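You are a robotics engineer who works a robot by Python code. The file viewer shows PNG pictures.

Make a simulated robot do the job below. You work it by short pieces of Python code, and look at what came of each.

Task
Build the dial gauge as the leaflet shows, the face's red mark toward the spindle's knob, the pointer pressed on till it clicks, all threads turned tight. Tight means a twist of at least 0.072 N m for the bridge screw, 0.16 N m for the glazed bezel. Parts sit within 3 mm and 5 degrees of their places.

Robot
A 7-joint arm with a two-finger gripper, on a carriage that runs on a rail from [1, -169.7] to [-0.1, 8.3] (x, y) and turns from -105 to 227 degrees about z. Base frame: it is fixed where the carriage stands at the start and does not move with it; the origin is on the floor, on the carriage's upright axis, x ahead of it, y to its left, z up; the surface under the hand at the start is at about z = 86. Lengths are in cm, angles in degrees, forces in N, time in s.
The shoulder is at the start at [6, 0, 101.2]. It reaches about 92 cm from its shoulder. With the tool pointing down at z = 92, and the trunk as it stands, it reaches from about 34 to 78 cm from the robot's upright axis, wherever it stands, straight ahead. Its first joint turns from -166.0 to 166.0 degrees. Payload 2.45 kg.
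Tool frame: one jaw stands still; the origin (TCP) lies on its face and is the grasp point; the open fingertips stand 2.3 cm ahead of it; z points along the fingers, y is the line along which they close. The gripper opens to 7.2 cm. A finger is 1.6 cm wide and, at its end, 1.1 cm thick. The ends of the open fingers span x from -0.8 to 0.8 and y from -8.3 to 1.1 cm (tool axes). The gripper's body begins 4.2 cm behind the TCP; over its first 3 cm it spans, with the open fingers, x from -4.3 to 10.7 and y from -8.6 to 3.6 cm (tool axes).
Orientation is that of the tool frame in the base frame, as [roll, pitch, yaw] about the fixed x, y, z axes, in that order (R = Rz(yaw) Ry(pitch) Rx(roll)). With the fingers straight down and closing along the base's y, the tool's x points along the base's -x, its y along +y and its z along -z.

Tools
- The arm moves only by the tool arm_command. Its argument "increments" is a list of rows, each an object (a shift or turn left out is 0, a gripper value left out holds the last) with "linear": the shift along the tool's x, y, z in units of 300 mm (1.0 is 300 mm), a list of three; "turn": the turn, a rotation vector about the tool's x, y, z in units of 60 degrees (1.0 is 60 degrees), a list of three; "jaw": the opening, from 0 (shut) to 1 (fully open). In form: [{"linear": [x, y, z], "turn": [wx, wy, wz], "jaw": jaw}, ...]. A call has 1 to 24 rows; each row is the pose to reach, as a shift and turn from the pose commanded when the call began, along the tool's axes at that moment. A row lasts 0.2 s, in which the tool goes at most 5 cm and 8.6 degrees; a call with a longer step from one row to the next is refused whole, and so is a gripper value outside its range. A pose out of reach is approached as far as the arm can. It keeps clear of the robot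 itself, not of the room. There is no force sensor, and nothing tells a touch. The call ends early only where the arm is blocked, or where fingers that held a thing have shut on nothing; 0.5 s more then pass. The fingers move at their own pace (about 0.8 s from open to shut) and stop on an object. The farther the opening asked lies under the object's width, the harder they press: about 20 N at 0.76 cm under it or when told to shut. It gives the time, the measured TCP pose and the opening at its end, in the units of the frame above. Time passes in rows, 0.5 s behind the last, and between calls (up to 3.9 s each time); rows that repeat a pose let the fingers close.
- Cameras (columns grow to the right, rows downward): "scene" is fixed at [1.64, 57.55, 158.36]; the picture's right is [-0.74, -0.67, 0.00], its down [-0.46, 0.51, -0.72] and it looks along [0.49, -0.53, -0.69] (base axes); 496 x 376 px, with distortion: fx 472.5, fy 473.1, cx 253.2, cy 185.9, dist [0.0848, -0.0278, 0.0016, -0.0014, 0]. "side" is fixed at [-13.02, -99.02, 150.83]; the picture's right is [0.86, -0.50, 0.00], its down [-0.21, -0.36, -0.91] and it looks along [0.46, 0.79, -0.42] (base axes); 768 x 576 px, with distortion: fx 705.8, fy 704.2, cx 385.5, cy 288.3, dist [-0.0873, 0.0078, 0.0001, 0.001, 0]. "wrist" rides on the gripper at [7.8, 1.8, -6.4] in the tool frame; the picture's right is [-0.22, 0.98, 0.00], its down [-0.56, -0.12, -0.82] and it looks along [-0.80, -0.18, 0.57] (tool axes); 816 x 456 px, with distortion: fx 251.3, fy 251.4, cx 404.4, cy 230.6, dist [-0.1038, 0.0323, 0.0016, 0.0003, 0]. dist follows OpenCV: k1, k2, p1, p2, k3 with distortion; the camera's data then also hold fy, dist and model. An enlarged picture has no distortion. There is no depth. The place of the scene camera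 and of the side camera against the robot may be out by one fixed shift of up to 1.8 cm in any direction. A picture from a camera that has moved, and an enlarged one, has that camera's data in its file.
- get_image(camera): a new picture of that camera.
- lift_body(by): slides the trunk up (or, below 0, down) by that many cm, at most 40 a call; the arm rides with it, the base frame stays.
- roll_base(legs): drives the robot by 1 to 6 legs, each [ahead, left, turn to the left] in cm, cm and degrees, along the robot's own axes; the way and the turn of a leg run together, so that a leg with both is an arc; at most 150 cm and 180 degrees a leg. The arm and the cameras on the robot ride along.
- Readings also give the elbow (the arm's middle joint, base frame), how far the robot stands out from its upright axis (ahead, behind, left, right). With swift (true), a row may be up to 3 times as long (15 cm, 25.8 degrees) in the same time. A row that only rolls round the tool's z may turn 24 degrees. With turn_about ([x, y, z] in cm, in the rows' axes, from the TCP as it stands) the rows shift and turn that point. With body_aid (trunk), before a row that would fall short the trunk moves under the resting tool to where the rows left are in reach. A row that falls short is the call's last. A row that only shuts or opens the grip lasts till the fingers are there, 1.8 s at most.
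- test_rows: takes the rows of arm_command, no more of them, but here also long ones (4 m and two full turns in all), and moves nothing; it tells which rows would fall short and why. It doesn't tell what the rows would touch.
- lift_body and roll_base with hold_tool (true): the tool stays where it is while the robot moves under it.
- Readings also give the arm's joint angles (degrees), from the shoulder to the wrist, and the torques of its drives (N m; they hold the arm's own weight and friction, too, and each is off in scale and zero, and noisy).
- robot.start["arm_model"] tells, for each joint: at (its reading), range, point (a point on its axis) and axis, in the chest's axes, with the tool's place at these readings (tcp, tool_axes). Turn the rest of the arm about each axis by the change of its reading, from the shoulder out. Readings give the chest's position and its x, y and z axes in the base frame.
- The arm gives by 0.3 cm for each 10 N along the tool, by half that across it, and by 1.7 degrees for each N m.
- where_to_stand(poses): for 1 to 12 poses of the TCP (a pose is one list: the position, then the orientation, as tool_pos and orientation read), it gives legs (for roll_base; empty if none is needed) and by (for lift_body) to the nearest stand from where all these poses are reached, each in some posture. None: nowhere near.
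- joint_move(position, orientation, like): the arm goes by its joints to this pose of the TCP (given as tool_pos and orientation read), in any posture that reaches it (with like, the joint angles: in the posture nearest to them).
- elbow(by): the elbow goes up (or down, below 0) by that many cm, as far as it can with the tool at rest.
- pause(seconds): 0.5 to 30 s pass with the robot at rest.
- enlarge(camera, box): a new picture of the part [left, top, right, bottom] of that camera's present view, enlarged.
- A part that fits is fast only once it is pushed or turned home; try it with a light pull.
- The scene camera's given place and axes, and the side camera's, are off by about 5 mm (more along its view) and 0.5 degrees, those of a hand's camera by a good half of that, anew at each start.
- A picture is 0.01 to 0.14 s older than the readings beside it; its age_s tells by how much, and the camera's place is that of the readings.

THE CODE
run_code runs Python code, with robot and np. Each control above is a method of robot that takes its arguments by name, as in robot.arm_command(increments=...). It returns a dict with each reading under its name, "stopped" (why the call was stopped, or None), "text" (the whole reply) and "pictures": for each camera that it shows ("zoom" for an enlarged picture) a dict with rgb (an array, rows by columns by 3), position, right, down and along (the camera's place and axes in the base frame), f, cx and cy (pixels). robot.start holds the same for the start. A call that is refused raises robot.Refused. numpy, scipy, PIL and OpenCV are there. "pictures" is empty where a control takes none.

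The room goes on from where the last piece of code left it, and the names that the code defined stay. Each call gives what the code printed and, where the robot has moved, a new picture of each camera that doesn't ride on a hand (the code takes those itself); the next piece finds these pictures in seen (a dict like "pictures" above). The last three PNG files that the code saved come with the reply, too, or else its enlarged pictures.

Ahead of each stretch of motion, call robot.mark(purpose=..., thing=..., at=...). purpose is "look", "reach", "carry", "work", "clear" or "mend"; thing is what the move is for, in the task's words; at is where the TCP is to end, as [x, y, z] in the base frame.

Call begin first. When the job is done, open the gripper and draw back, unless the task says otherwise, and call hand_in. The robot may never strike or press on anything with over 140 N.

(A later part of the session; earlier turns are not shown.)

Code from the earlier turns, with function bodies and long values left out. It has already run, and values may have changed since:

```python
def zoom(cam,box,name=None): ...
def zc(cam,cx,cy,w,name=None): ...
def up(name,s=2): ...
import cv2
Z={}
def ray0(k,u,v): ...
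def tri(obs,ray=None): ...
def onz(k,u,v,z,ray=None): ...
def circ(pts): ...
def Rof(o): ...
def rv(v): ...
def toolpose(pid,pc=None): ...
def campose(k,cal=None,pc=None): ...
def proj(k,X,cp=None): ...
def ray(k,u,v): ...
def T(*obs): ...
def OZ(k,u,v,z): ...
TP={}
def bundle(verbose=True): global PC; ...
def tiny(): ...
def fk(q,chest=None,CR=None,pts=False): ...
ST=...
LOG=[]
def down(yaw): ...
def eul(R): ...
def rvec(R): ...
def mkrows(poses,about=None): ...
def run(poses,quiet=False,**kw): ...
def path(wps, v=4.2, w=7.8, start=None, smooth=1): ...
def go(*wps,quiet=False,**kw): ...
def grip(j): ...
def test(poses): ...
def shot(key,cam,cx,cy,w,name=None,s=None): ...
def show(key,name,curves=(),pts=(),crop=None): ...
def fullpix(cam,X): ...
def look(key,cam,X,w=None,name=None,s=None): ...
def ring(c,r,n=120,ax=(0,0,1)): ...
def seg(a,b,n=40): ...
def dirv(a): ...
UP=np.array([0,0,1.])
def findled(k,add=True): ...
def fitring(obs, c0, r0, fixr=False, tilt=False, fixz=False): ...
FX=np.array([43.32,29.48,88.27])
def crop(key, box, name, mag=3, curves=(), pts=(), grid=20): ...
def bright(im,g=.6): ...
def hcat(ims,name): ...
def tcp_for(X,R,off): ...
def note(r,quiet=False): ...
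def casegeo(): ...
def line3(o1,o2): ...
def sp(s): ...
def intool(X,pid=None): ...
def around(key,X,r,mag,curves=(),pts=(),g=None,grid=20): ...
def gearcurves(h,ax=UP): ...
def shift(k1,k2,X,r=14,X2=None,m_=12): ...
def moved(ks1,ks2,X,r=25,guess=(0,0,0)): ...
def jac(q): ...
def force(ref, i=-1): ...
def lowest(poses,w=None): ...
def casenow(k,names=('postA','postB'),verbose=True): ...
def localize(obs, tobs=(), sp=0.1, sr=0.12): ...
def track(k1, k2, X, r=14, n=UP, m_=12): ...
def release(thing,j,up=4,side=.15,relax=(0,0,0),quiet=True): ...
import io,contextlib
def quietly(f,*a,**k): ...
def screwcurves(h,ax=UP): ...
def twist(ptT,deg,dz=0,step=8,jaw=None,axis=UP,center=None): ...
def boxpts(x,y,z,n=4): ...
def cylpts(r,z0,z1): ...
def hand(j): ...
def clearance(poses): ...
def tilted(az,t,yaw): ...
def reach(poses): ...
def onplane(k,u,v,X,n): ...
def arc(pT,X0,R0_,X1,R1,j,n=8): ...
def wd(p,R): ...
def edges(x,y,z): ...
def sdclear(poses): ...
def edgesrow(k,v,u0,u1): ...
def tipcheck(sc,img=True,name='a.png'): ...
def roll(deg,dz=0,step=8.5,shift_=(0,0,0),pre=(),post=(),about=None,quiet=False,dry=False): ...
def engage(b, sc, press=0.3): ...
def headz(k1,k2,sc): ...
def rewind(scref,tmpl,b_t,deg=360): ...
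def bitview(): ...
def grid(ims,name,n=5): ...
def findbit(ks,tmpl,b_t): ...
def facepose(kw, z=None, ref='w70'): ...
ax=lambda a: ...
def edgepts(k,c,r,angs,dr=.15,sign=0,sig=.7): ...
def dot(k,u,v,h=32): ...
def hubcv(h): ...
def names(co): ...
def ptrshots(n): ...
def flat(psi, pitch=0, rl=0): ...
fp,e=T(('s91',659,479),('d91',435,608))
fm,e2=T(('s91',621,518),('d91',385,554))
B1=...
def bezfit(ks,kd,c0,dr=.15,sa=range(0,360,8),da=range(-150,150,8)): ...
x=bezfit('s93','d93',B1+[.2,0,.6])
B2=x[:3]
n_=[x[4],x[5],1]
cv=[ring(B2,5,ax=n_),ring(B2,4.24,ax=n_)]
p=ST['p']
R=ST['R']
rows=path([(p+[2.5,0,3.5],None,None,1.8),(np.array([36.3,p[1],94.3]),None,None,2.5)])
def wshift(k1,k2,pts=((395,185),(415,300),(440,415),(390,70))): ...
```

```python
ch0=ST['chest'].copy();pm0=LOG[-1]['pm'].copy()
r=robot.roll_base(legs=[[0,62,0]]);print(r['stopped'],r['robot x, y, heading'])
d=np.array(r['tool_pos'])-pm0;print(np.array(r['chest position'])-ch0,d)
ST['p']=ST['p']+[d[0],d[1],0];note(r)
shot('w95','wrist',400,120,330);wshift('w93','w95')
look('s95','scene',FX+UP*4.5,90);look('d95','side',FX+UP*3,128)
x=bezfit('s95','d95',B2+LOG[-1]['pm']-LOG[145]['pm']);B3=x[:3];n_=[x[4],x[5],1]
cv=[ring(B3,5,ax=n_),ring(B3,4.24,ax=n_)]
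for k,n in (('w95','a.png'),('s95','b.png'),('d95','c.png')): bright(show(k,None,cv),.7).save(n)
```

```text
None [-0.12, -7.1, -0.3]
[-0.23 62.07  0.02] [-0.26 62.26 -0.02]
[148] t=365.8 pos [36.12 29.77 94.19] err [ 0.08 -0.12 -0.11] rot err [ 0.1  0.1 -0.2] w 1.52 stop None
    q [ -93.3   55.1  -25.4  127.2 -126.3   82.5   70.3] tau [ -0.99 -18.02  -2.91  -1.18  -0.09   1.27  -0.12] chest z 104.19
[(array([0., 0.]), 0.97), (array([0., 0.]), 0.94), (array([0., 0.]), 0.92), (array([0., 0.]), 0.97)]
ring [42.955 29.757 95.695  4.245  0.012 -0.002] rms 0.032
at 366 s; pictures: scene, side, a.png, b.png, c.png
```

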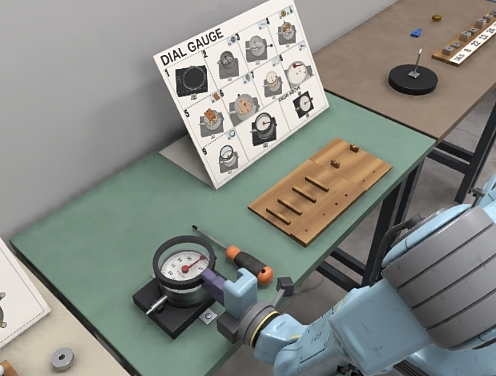

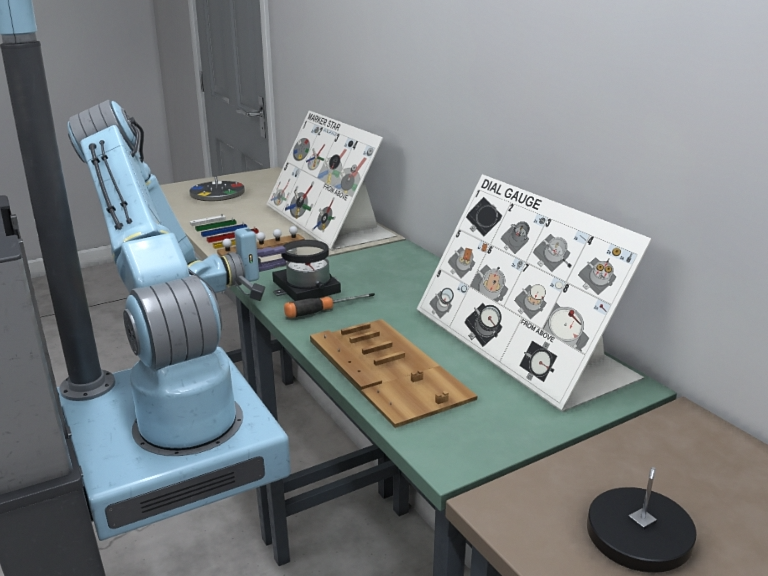

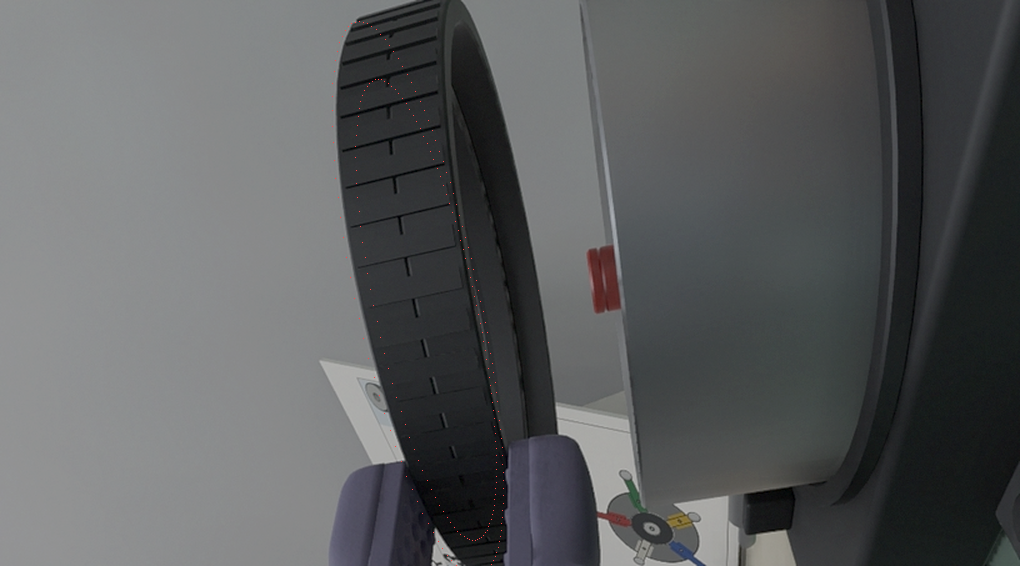

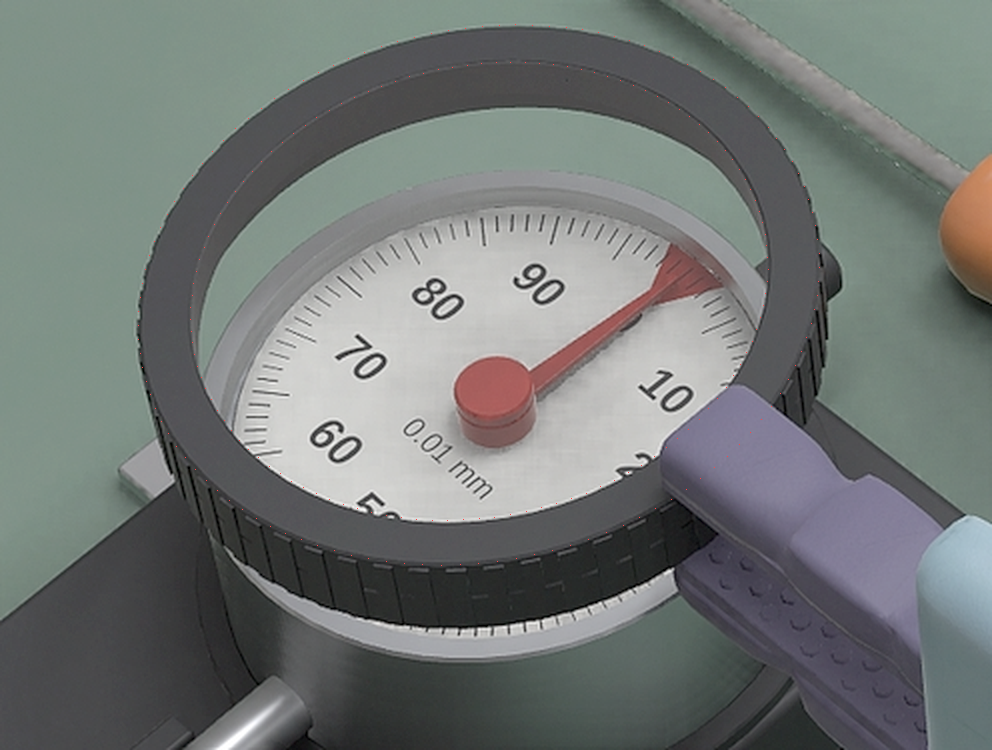

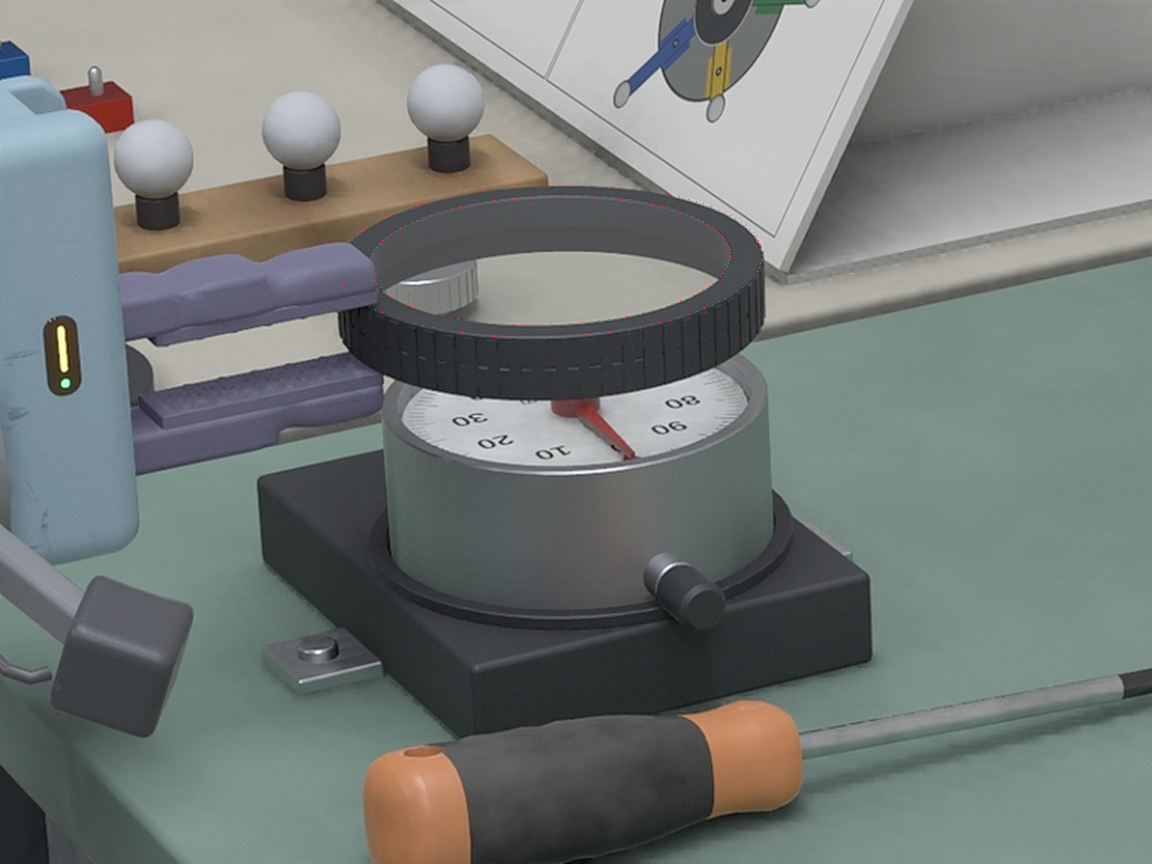

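```python
CC=np.array([43.323,29.562,92.135])
p=ST['p'];R=ST['R'];d=np.array([.386-.07,-.198,-1.75])
run([(p+d*[.5,.7,.25],R,None),(p+d*[.8,1,.55],R,None),(p+d*[.9,1,.85],R,None),(p+d,R,None)])
def bezshots(n,g,img=True):
    shot(f'w{n}','wrist',400,120,330);wshift('w93',f'w{n}')
    look(f's{n}','scene',FX+UP*4.5,90);look(f'd{n}','side',FX+UP*3,128)
    x=bezfit(f's{n}',f'd{n}',g,dr=.1,sa=range(-150,150,6));n_=[x[4],x[5],1]
    print('case moved px',shift('d95',f'd{n}',np.array([43.3,24.4,89.6]),14),shift('s95',f's{n}',np.array([43.3,34.2,89.5]),14))
    cv=[ring(x[:3],5,ax=n_),ring(x[:3],4.246,ax=n_)]
    for k,nm,c_ in ((f'w{n}','a.png',[]),(f's{n}','b.png',cv),(f'd{n}','c.png',cv)): bright(show(k,None,c_),.7).save(nm)
    return x[:3]
B4=bezshots(96,B3+d)
```

```text
[149] t=366.9 pos [36.24 29.45 92.35] err [-0.12 -0.24 -0.2 ] rot err [ 0.1 -0.  -0.2] w 1.52 stop None
    q [ -92.3   57.8  -24.7  126.5 -126.7   83.    72.2] tau [ -0.68 -18.27  -2.5   -1.51   0.12   1.15  -0.2 ] chest z 104.29
[(array([0., 0.]), 0.98), (array([0., 0.]), 0.93), (array([0., 0.]), 0.92), (array([0., 0.]), 0.97)]
ring [43.261 29.502 93.944  4.248  0.008  0.001] rms 0.023
case moved px (array([0., 0.]), 0.9992666244506836) (array([0., 0.]), 0.9854806661605835)
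at 367 s; pictures: scene, side, a.png, b.png, c.png
```

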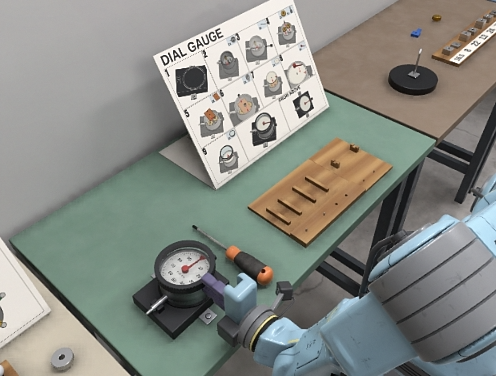

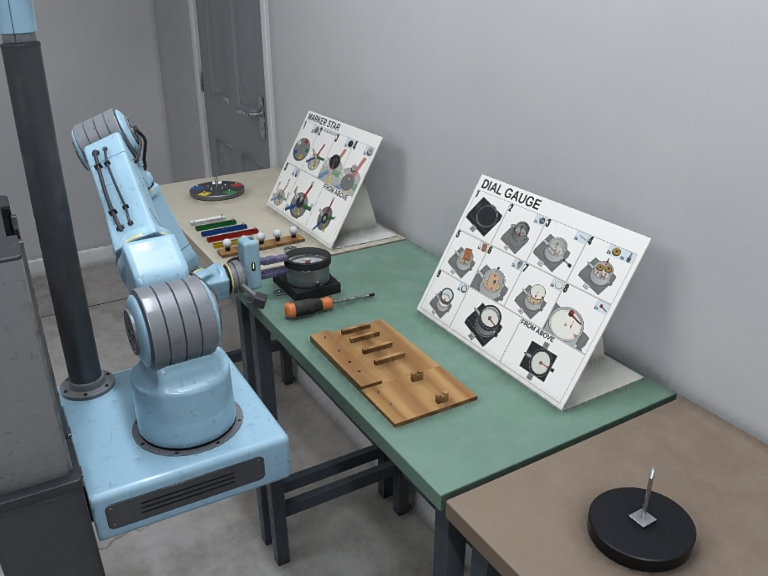

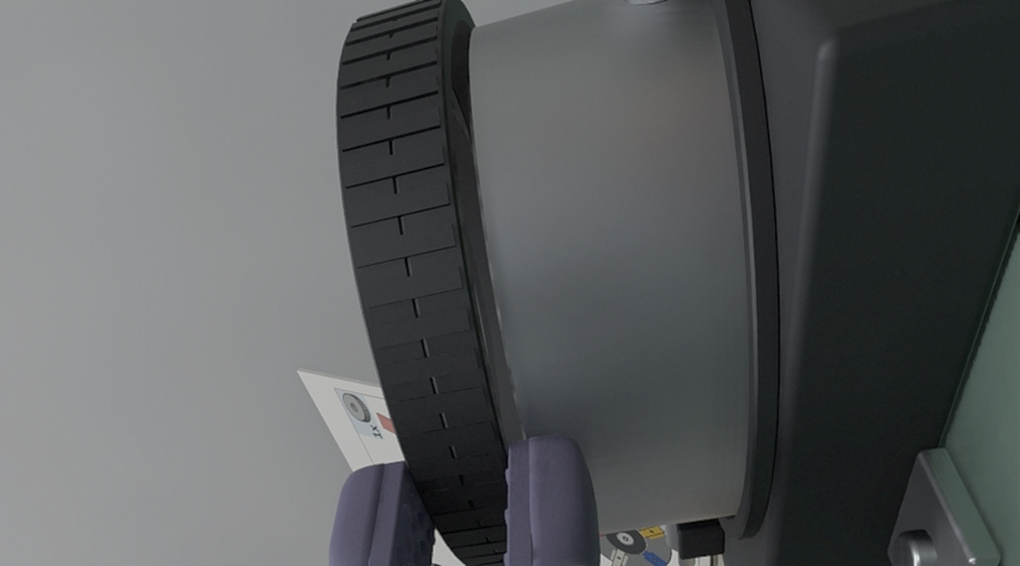

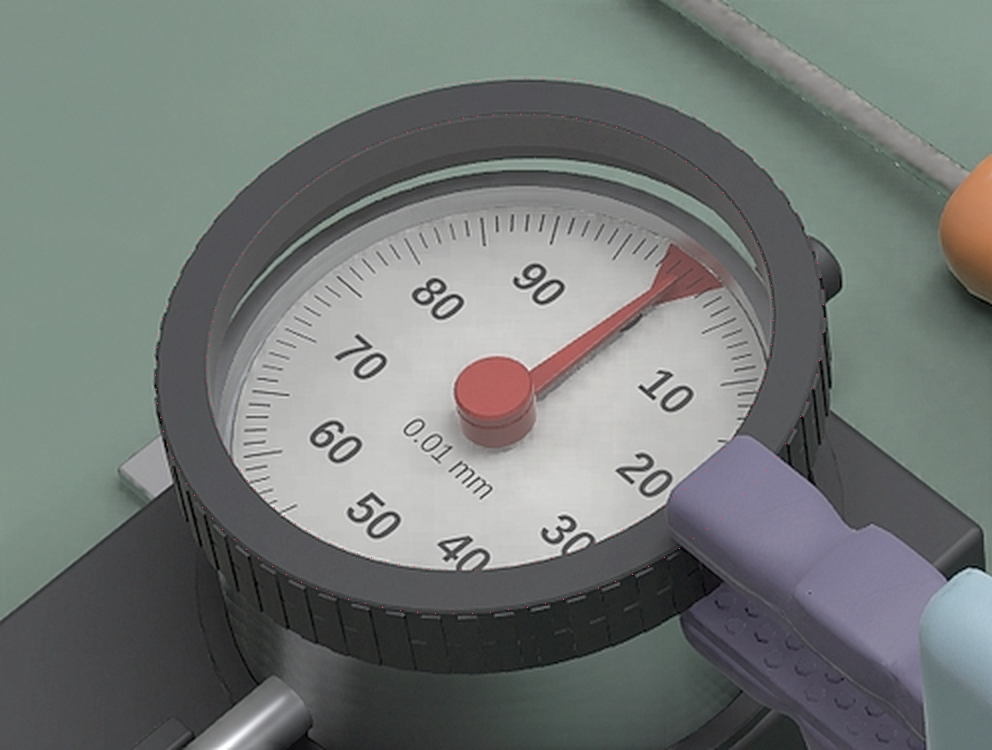

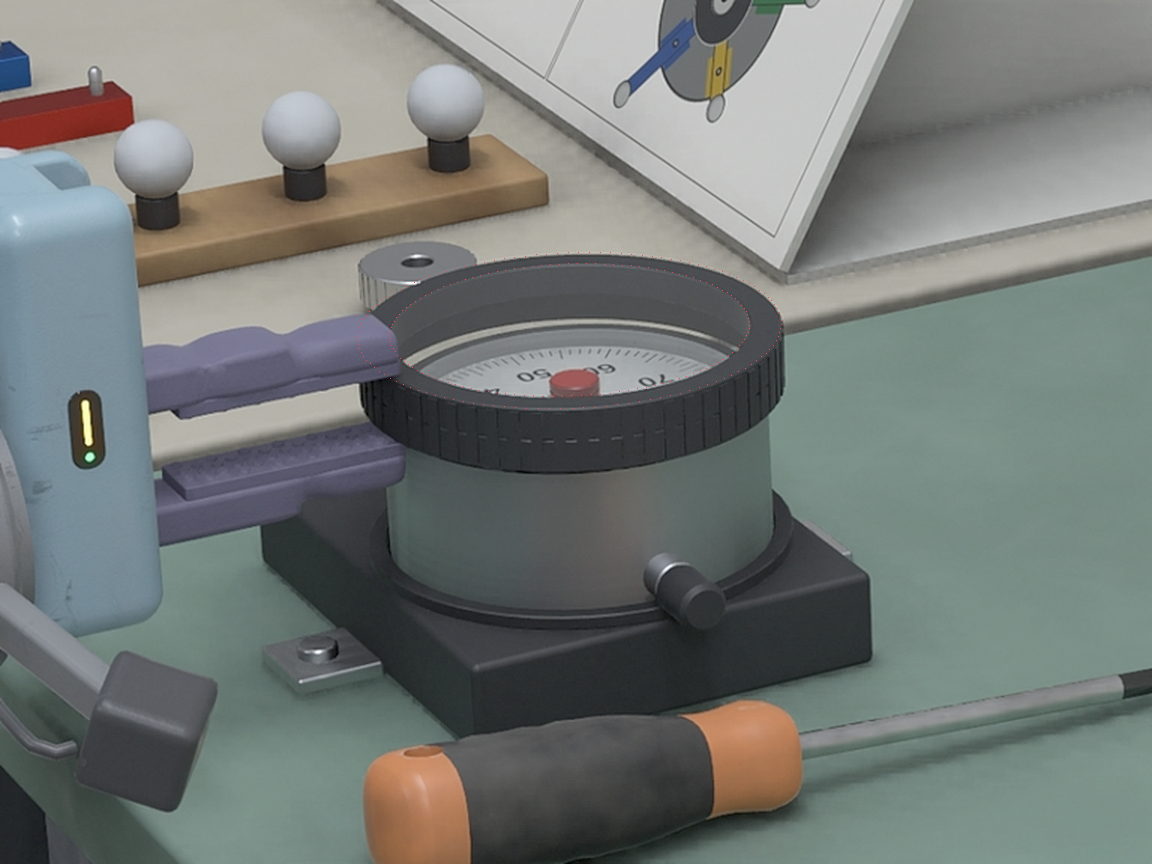

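```python
p=ST['p'];R=ST['R'];d=np.array([.08,.055,-.5])
run([(p+d*[1,1,.15],R,None),(p+d*[1,1,.4],R,None),(p+d*[1,1,.7],R,None),(p+d,R,None)])
B5=bezshots(97,B4+d);print(force(148))
```

```text
[150] t=368.1 pos [36.36 29.47 92.04] err [-0.08 -0.28 -0.01] rot err [ 0.1  0.1 -0.2] w 1.52 stop None
    q [ -92.1   58.5  -24.5  126.1 -126.7   83.1   72.5] tau [ -0.71 -18.05  -2.57  -1.26   0.07   1.35  -0.13] chest z 104.29
[(array([0., 0.]), 0.97), (array([0., 0.]), 0.93), (array([0., 0.]), 0.91), (array([0., 0.]), 0.97)]
ring [43.352 29.556 93.468  4.25   0.01  -0.001] rms 0.02
case moved px (array([0., 0.]), 0.9992748498916626) (array([0., 0.]), 0.9849510192871094)
[ 0.4  0.1 -0.6]
at 368 s; pictures: scene, side, a.png, b.png, c.png
```

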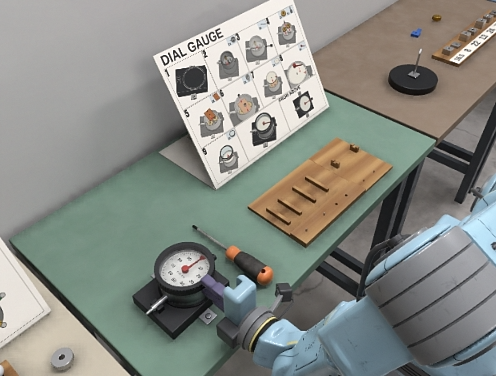

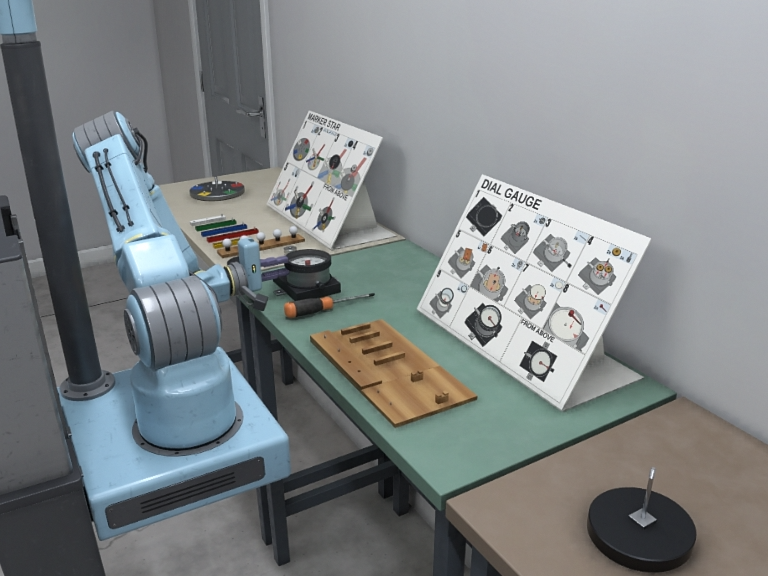

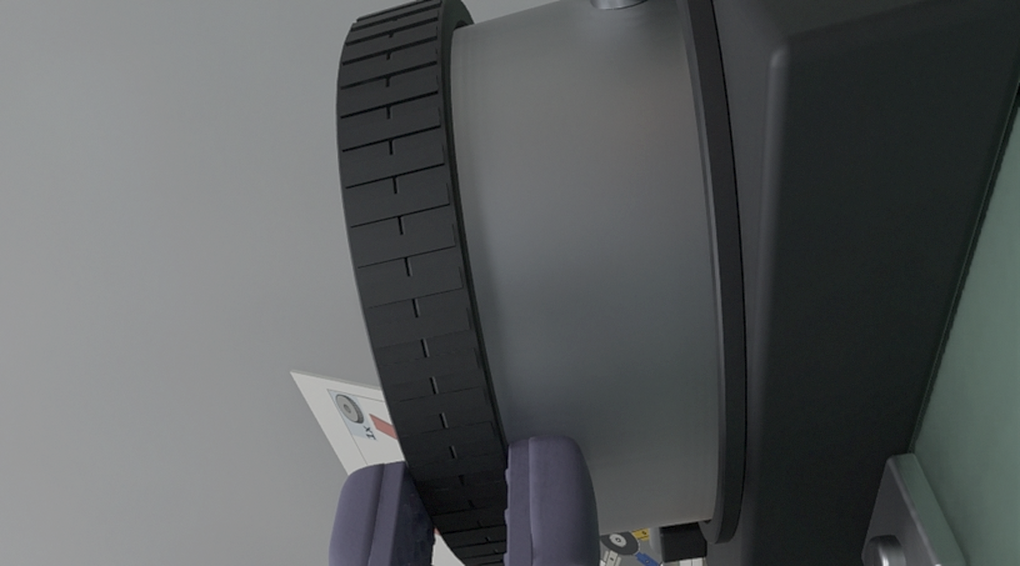

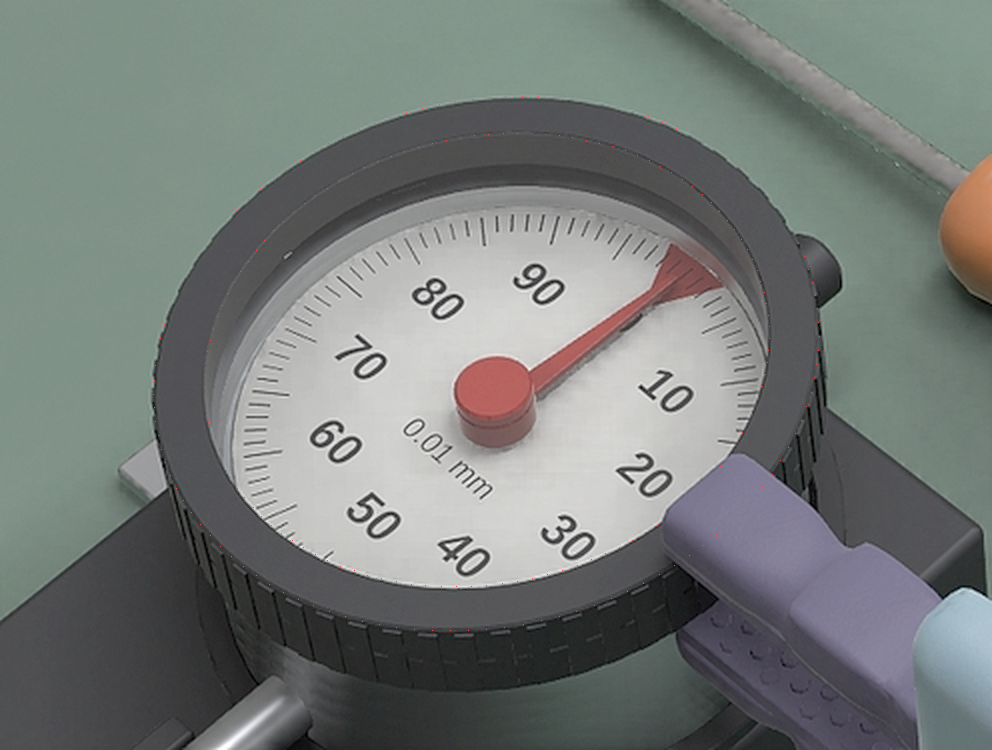

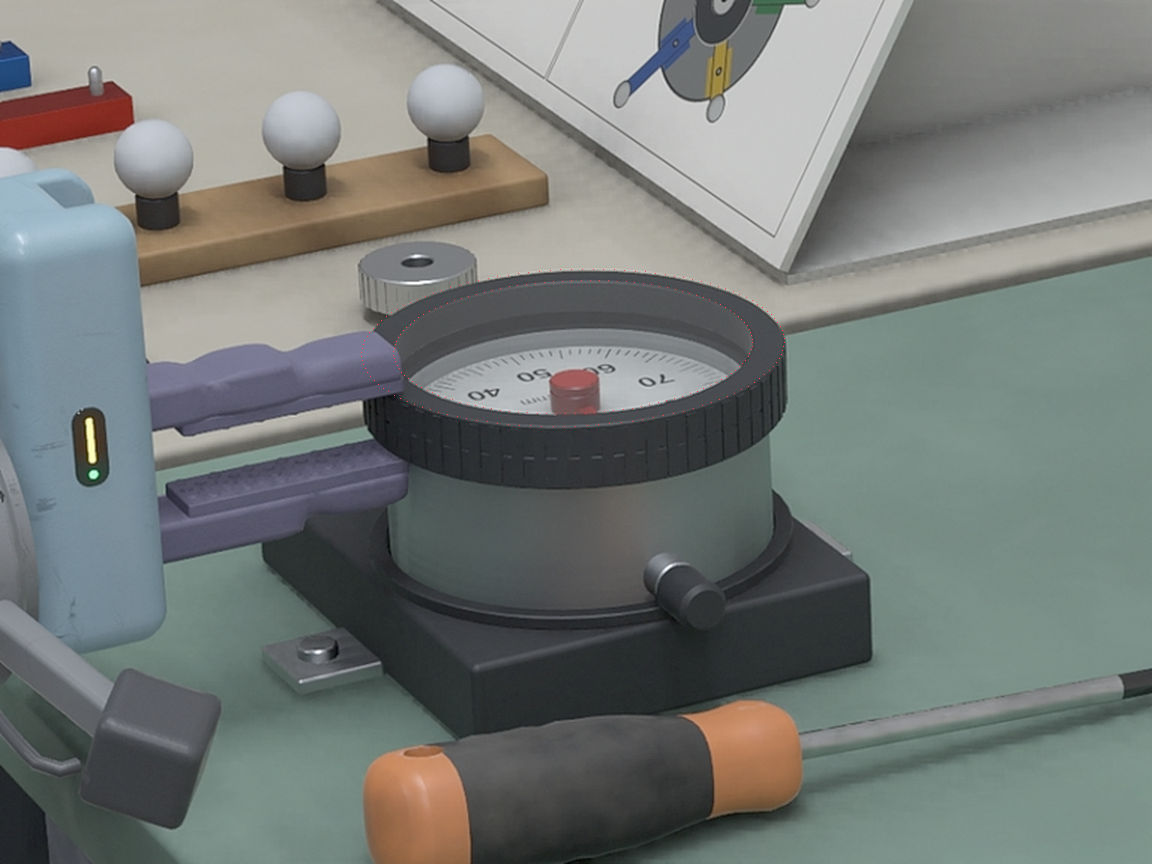

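```python
p=ST['p'];R=ST['R'];d=np.array([-.015,0,-.33])
run([(p+d*.4,R,None),(p+d*.7,R,None),(p+d,R,None)])
B6=bezshots(98,B5+d);print(force(148))
```

```text
[151] t=368.9 pos [36.17 29.58 91.8 ] err [-0.25 -0.17  0.08] rot err [-0.1 -0.3 -0.1] w 1.56 stop None
    q [ -92.2   59.1  -24.4  125.9 -126.7   83.5   72.7] tau [ -0.9  -17.13  -2.2   -0.93   0.09   0.83  -0.2 ] chest z 104.3
[(array([-0.625,  0.312]), 0.97), (array([-0.312,  0.312]), 0.91), (array([0.   , 0.312]), 0.91), (array([-1.25 ,  0.625]), 0.96)]
ring [43.287 29.565 93.26   4.249 -0.002 -0.001] rms 0.021
case moved px (array([-1.5  ,  1.125]), 0.9914200305938721) (array([2.5, 4. ]), 0.970604419708252)
[0.3 0.5 2.3]
at 369 s; pictures: scene, side, a.png, b.png, c.png
```

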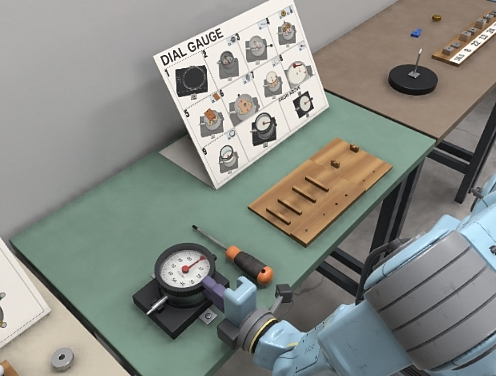

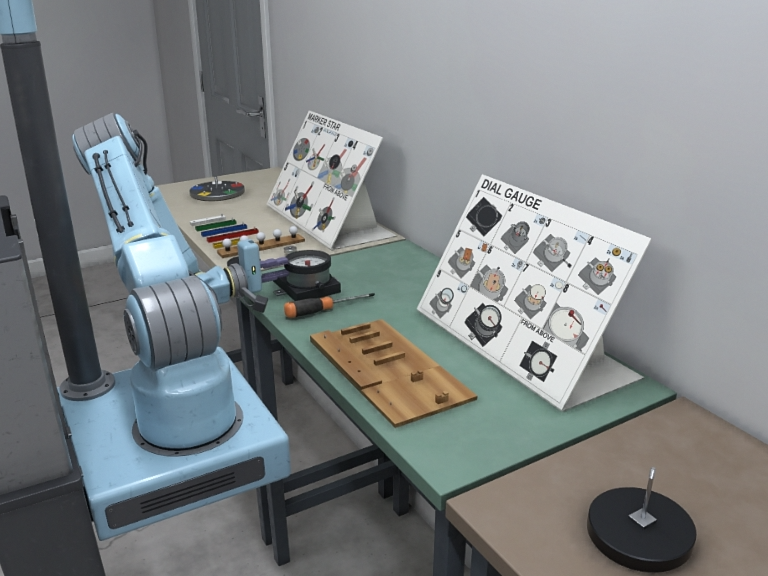

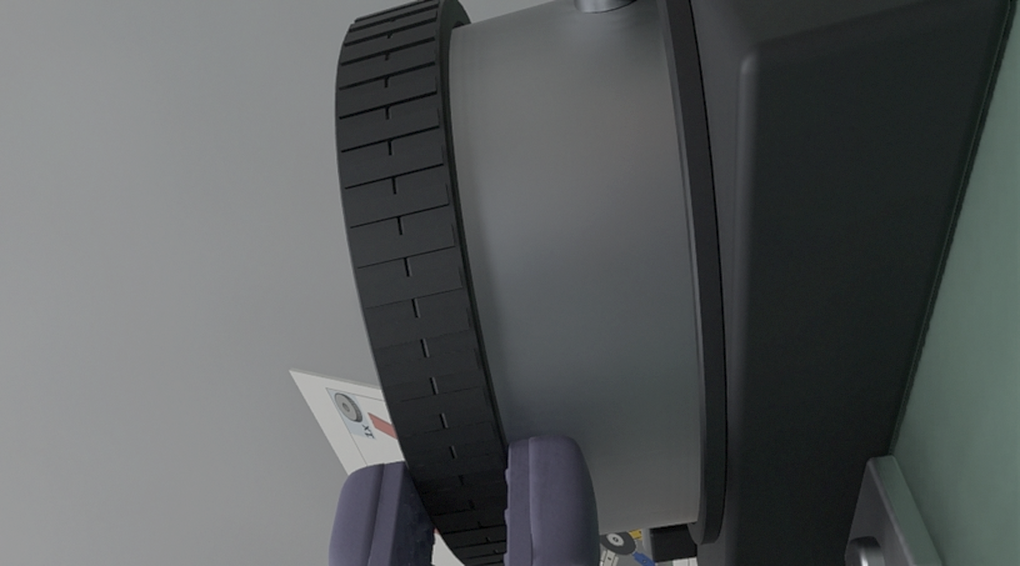

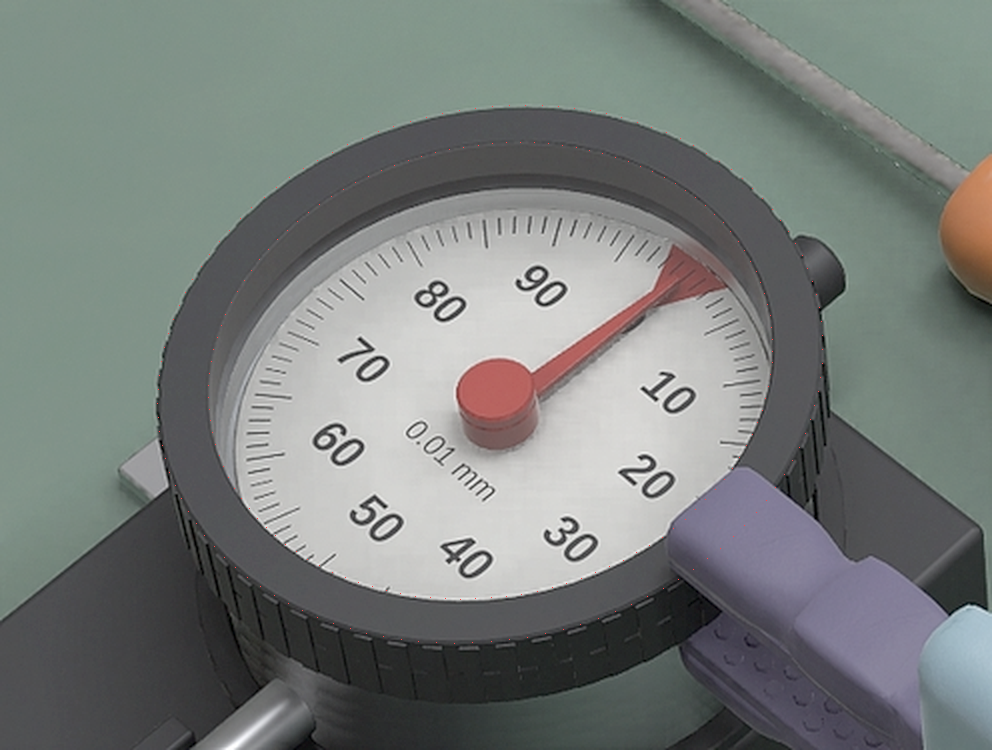

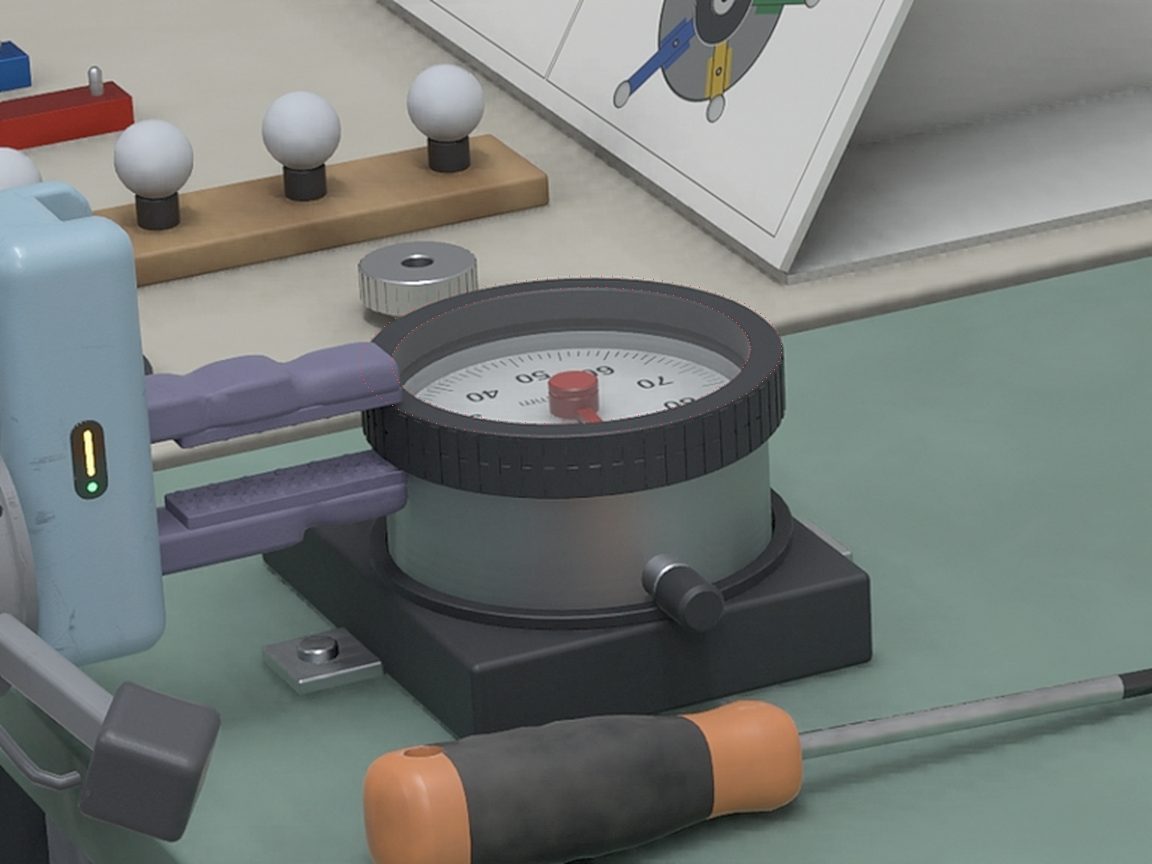

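```python
p=ST['p'];R=ST['R'];cT=np.array([0,-3.6,2.3]);CB=np.array([43.30,29.52,93.26])
OFF=np.array([.04,.17,0])
r1=[(p,R,2.6),(p,R,2.6),(p+[-.15,0,-.12],R,2.6),(p+[-.9,0,-.12],R,2.6)]
for Y0 in (200,196,190,180):
    Rt=down(Y0);pt=tcp_for(CB+OFF,Rt,cT)
    Rm_=rv(rvec(Rt@R.T)*.5)@R
    r2=path([(p+[-2.2,0,2.0],R,4.5,2),(np.array([39,27.5,100.5]),Rm_,7.2),(pt+UP*3.5,Rt,7.2),(pt+UP*.7,Rt,7.2,1.5)],start=r1[-1])
    m=9
    for pp_,R_,j in r2:
        for k,c_ in hand(j).items():
            X=pp_+c_@R_.T;m=min(m,np.maximum(np.linalg.norm(X[:,:2]-CB[:2],axis=1)-5,X[:,2]-93.26).min())
    print(Y0,m);clearance(r2)
    if reach(r1+r2): break
print(np.array([eul(x[1]) for x in r2])[::3])
```

```text
200 0.7000000000000028
clearance {('fing', 'case'): 1.4}
26 every row is in reach
[[ -90.       0.     -90.   ]
 [ -98.436   -9.808  -78.639]
 [-112.949  -19.596  -60.78 ]
 [-131.046  -24.192  -39.582]
 [-149.557  -22.336  -18.071]
 [-165.921  -14.457    1.533]
 [-178.222   -2.425   17.499]
 [ 180.       0.      20.   ]]
at 369 s; pictures: scene, side
```

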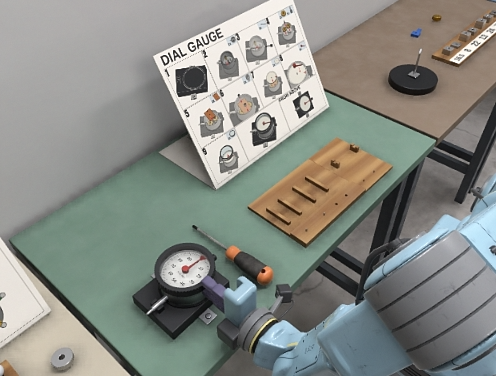

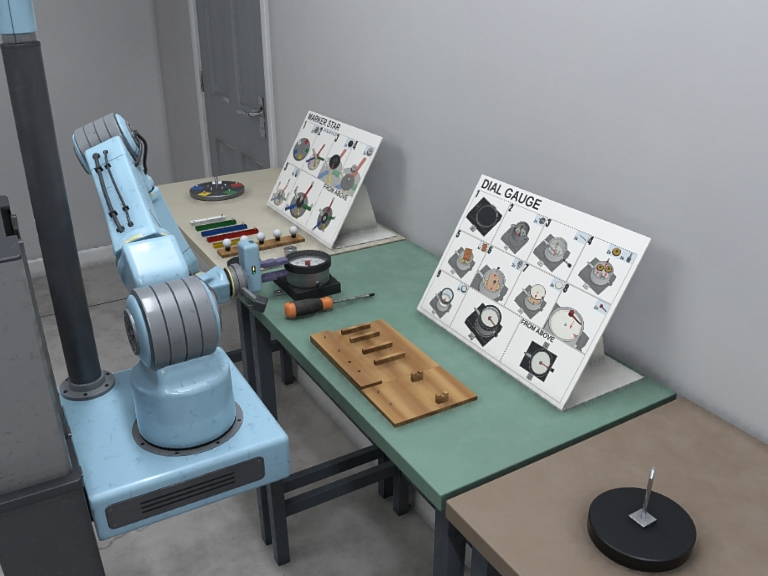

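```python
robot.mark(purpose='clear',thing='glazed bezel',at=r1[-1][0].tolist());run(r1,quiet=True)
robot.mark(purpose='reach',thing='glazed bezel',at=pt.tolist());r=run(r2);print(r["joints allow a turn about the tool's z of"])
shot('w99','wrist',330,110,440);look('s99','scene',FX+UP*4.5,90);look('d99','side',FX+UP*3,128)
cv=[ring(CB,5),ring(CB,4.246)]
p_,R_=toolpose(ST['pid']);tps=[p_+R_@TP[k] for k in ('f+','f-','m+','m-')]
for k,nm in (('w99','a.png'),('s99','b.png'),('d99','c.png')): bright(show(k,None,cv,tps),.7).save(nm)
```

```text
[153] t=375.1 pos [44.59 26.   96.19] err [ 0.02 -0.31 -0.07] rot err [ 0.2  0.2 -0.5] w 7.2 stop None
    q [ -59.6   36.9  -26.7  103.  -143.4  -53.    15.6] tau [ -1.04 -18.85  -0.68  -5.99   0.     0.38  -0.12] chest z 104.26
[170.0, -200.0]
at 375 s; pictures: scene, side, a.png, b.png, c.png
```

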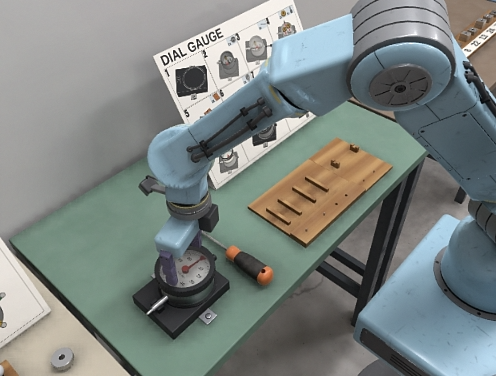

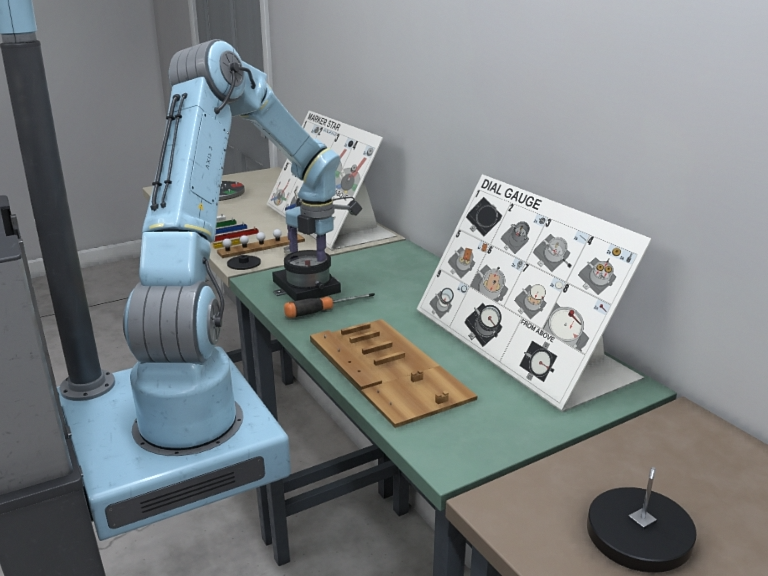

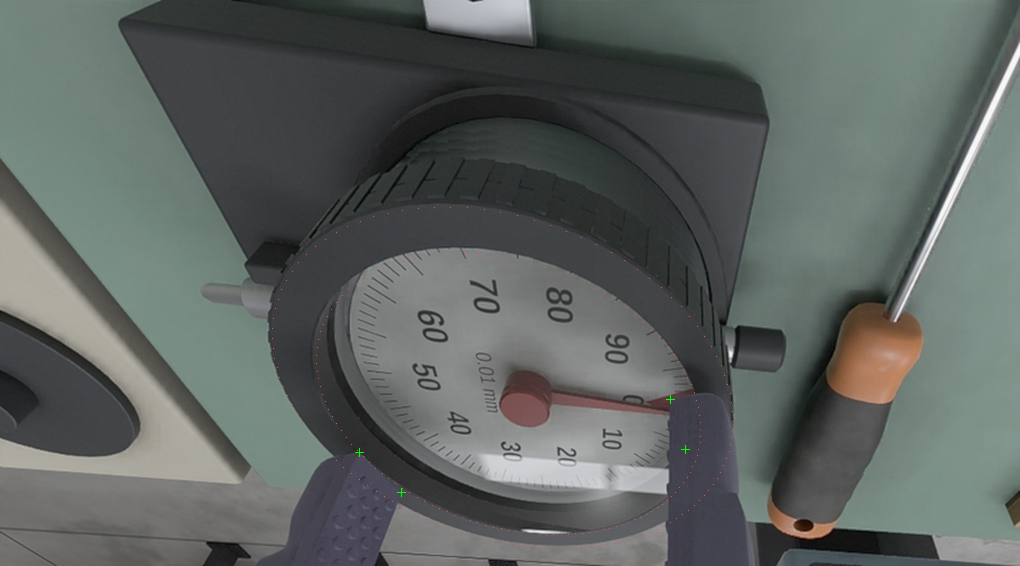

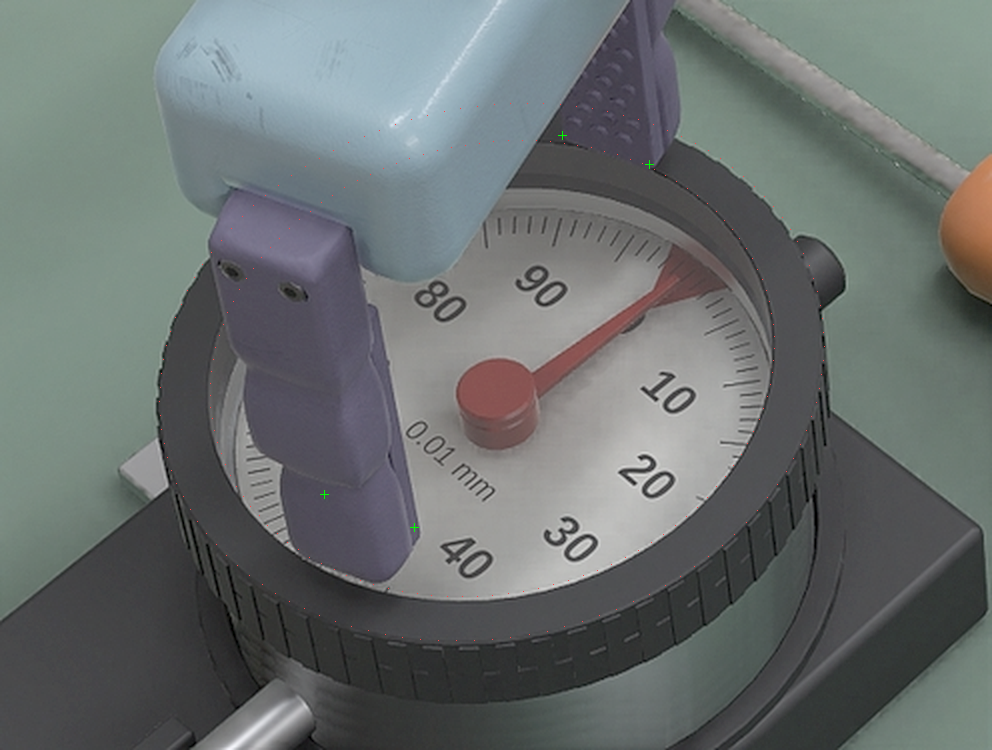

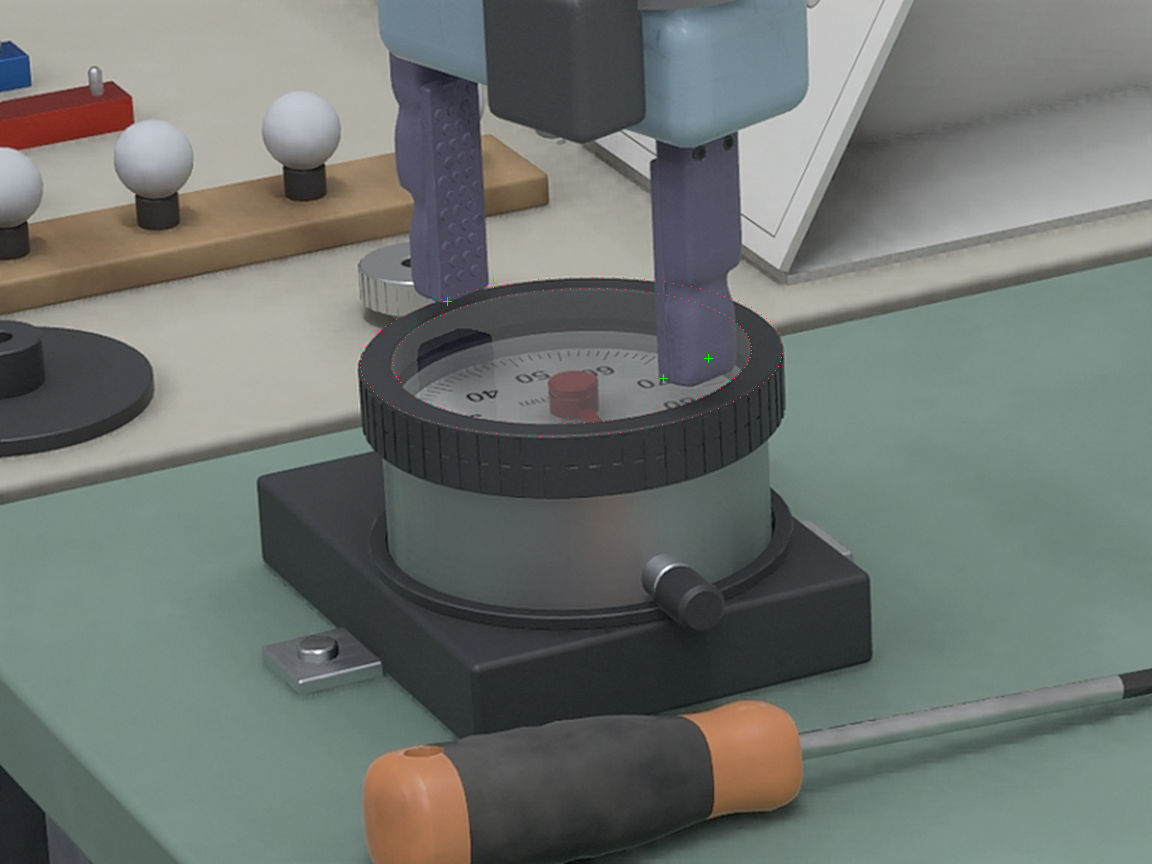

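```python
HUB,e=T(('s99',496,390),('d99',573,380.5));print(HUB,e)
localize([('w99',HUB,525,403.5)],[('s99',TP['f-'],654,164),('s99',TP['m-'],420,526),('d99',TP['f-'],661,377),('d99',TP['m-'],445,301)])
p_,R_=toolpose(153);print('centre between tips',p_+R_@cT,'cmd',ST['p']+ST['R']@cT,'tilt',rvec(R_@ST['R'].T))
for dg in (140,150,160,170): print(dg,end=' ');reach(twist(cT,-dg,-1.1,8.4))
```

```text
[43.298 29.563 92.56 ] [0.017, 0.017]
loc [-0.109 -0.017  0.107  0.031  0.028  0.056] res [-1.1  2.9  0.7 -0.4  0.2  0.4 -1.7 -1.2 -1.4 -2.3] vs cmd [-0.091 -0.325  0.037]
centre between tips [43.268 29.382 94.012] cmd [43.34 29.69 93.96] tilt [ 0.185  0.19  -0.445]
140 17 every row is in reach
150 18 every row is in reach
160 20 every row is in reach
170 21 every row is in reach
at 375 s; pictures: scene, side
```

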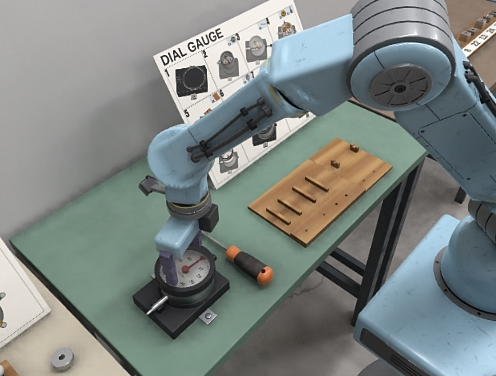

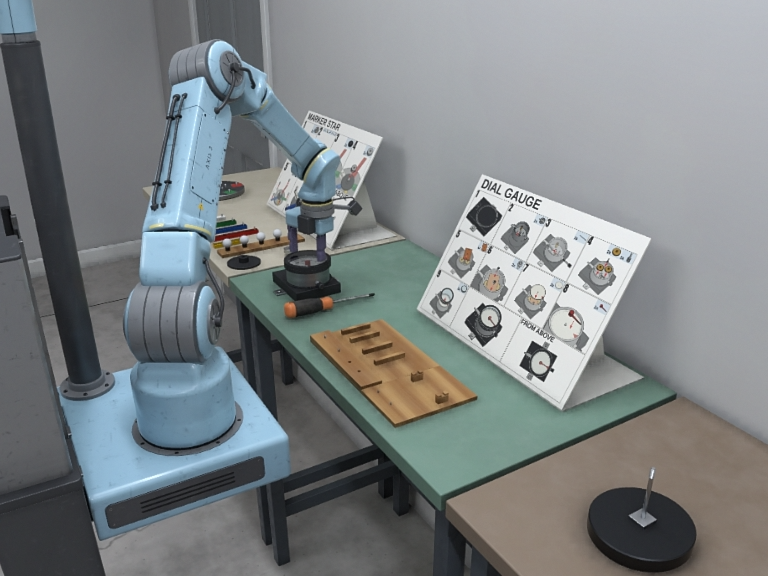

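```python
Xc=ST['p']+ST['R']@cT;R1=ST['R']@rv([-.7,0,0]);AX=Xc[:2]+[.03,.15];ZO=Xc[2]-94.012   # command minus true height
def fpose(yaw,z,tl=-.7): R_=down(yaw)@rv([tl,0,0]);return (tcp_for([AX[0],AX[1],z+ZO],R_,cT),R_,None)
def stroke(y0,y1,z0,z1,t0=-.7,t1=None,step=8.4):
    n=int(np.ceil(abs(y1-y0)/step));t1=t0 if t1 is None else t1
    return [fpose(y0+(y1-y0)*s,z0+(z1-z0)*s,t0+(t1-t0)*s) for s in np.arange(1,n+1)/n]
rows=[fpose(200,z) for z in (93.6,93.25,92.96)]+stroke(200,40,92.96,92.86)
robot.mark(purpose='work',thing='glazed bezel',at=rows[-1][0].tolist())
r=run(rows);print(r["joints allow a turn about the tool's z of"],force(152))
def turnshots(n,z):
    shot(f'w{n}','wrist',330,110,440);look(f's{n}','scene',FX+UP*4.5,90);look(f'd{n}','side',FX+UP*3,128)
    c_=np.array([43.3,29.53,z-1.52]);dz=[]
    for k,cz in (('d99',93.26),(f'd{n}',z)):
        pts=edgepts(k,[43.29,29.56,cz-1.52],5.02,range(216,280,3),dr=.6,sign=1);dz.append(np.median([v-proj(k,np.array([43.29,29.56,91.74])+5.02*dirv(np.degrees(np.arctan2(*(OZ(k,u,v,cz-1.52)-[43.29,29.56,0])[[1,0]]))))[1] for u,v in pts]))
    sc=(proj('d99',c_-UP)-proj('d99',c_))[1];cs=shift('d99',f'd{n}',np.array([43.3,24.4,89.6]),14)
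    print('bezel top ~',round(93.26-(dz[1]-dz[0])/sc,3),'bush moved px',cs)
    for k,nm in ((f'w{n}','a.png'),(f's{n}','b.png'),(f'd{n}','c.png')): bright(show(k,None),.7).save(nm)
turnshots(100,93.15)
```

```text
[154] t=380.1 pos [41.07 32.14 95.47] err [-0.   -0.44  0.32] rot err [-0.4 -0.5 -0.2] w 7.2 stop None
    q [ -83.2   49.8  -55.2   99.1 -113.6  -67.8  168.5] tau [ -0.91 -14.55  -1.9   -3.53   0.12   0.32  -0.12] chest z 104.26
[0.0, -360.0] [-1.2  1.5  6.7]
bezel top ~ 93.189 bush moved px (array([ 0.   , -0.375]), 0.9891590476036072)
at 380 s; pictures: scene, side, a.png, b.png, c.png
```

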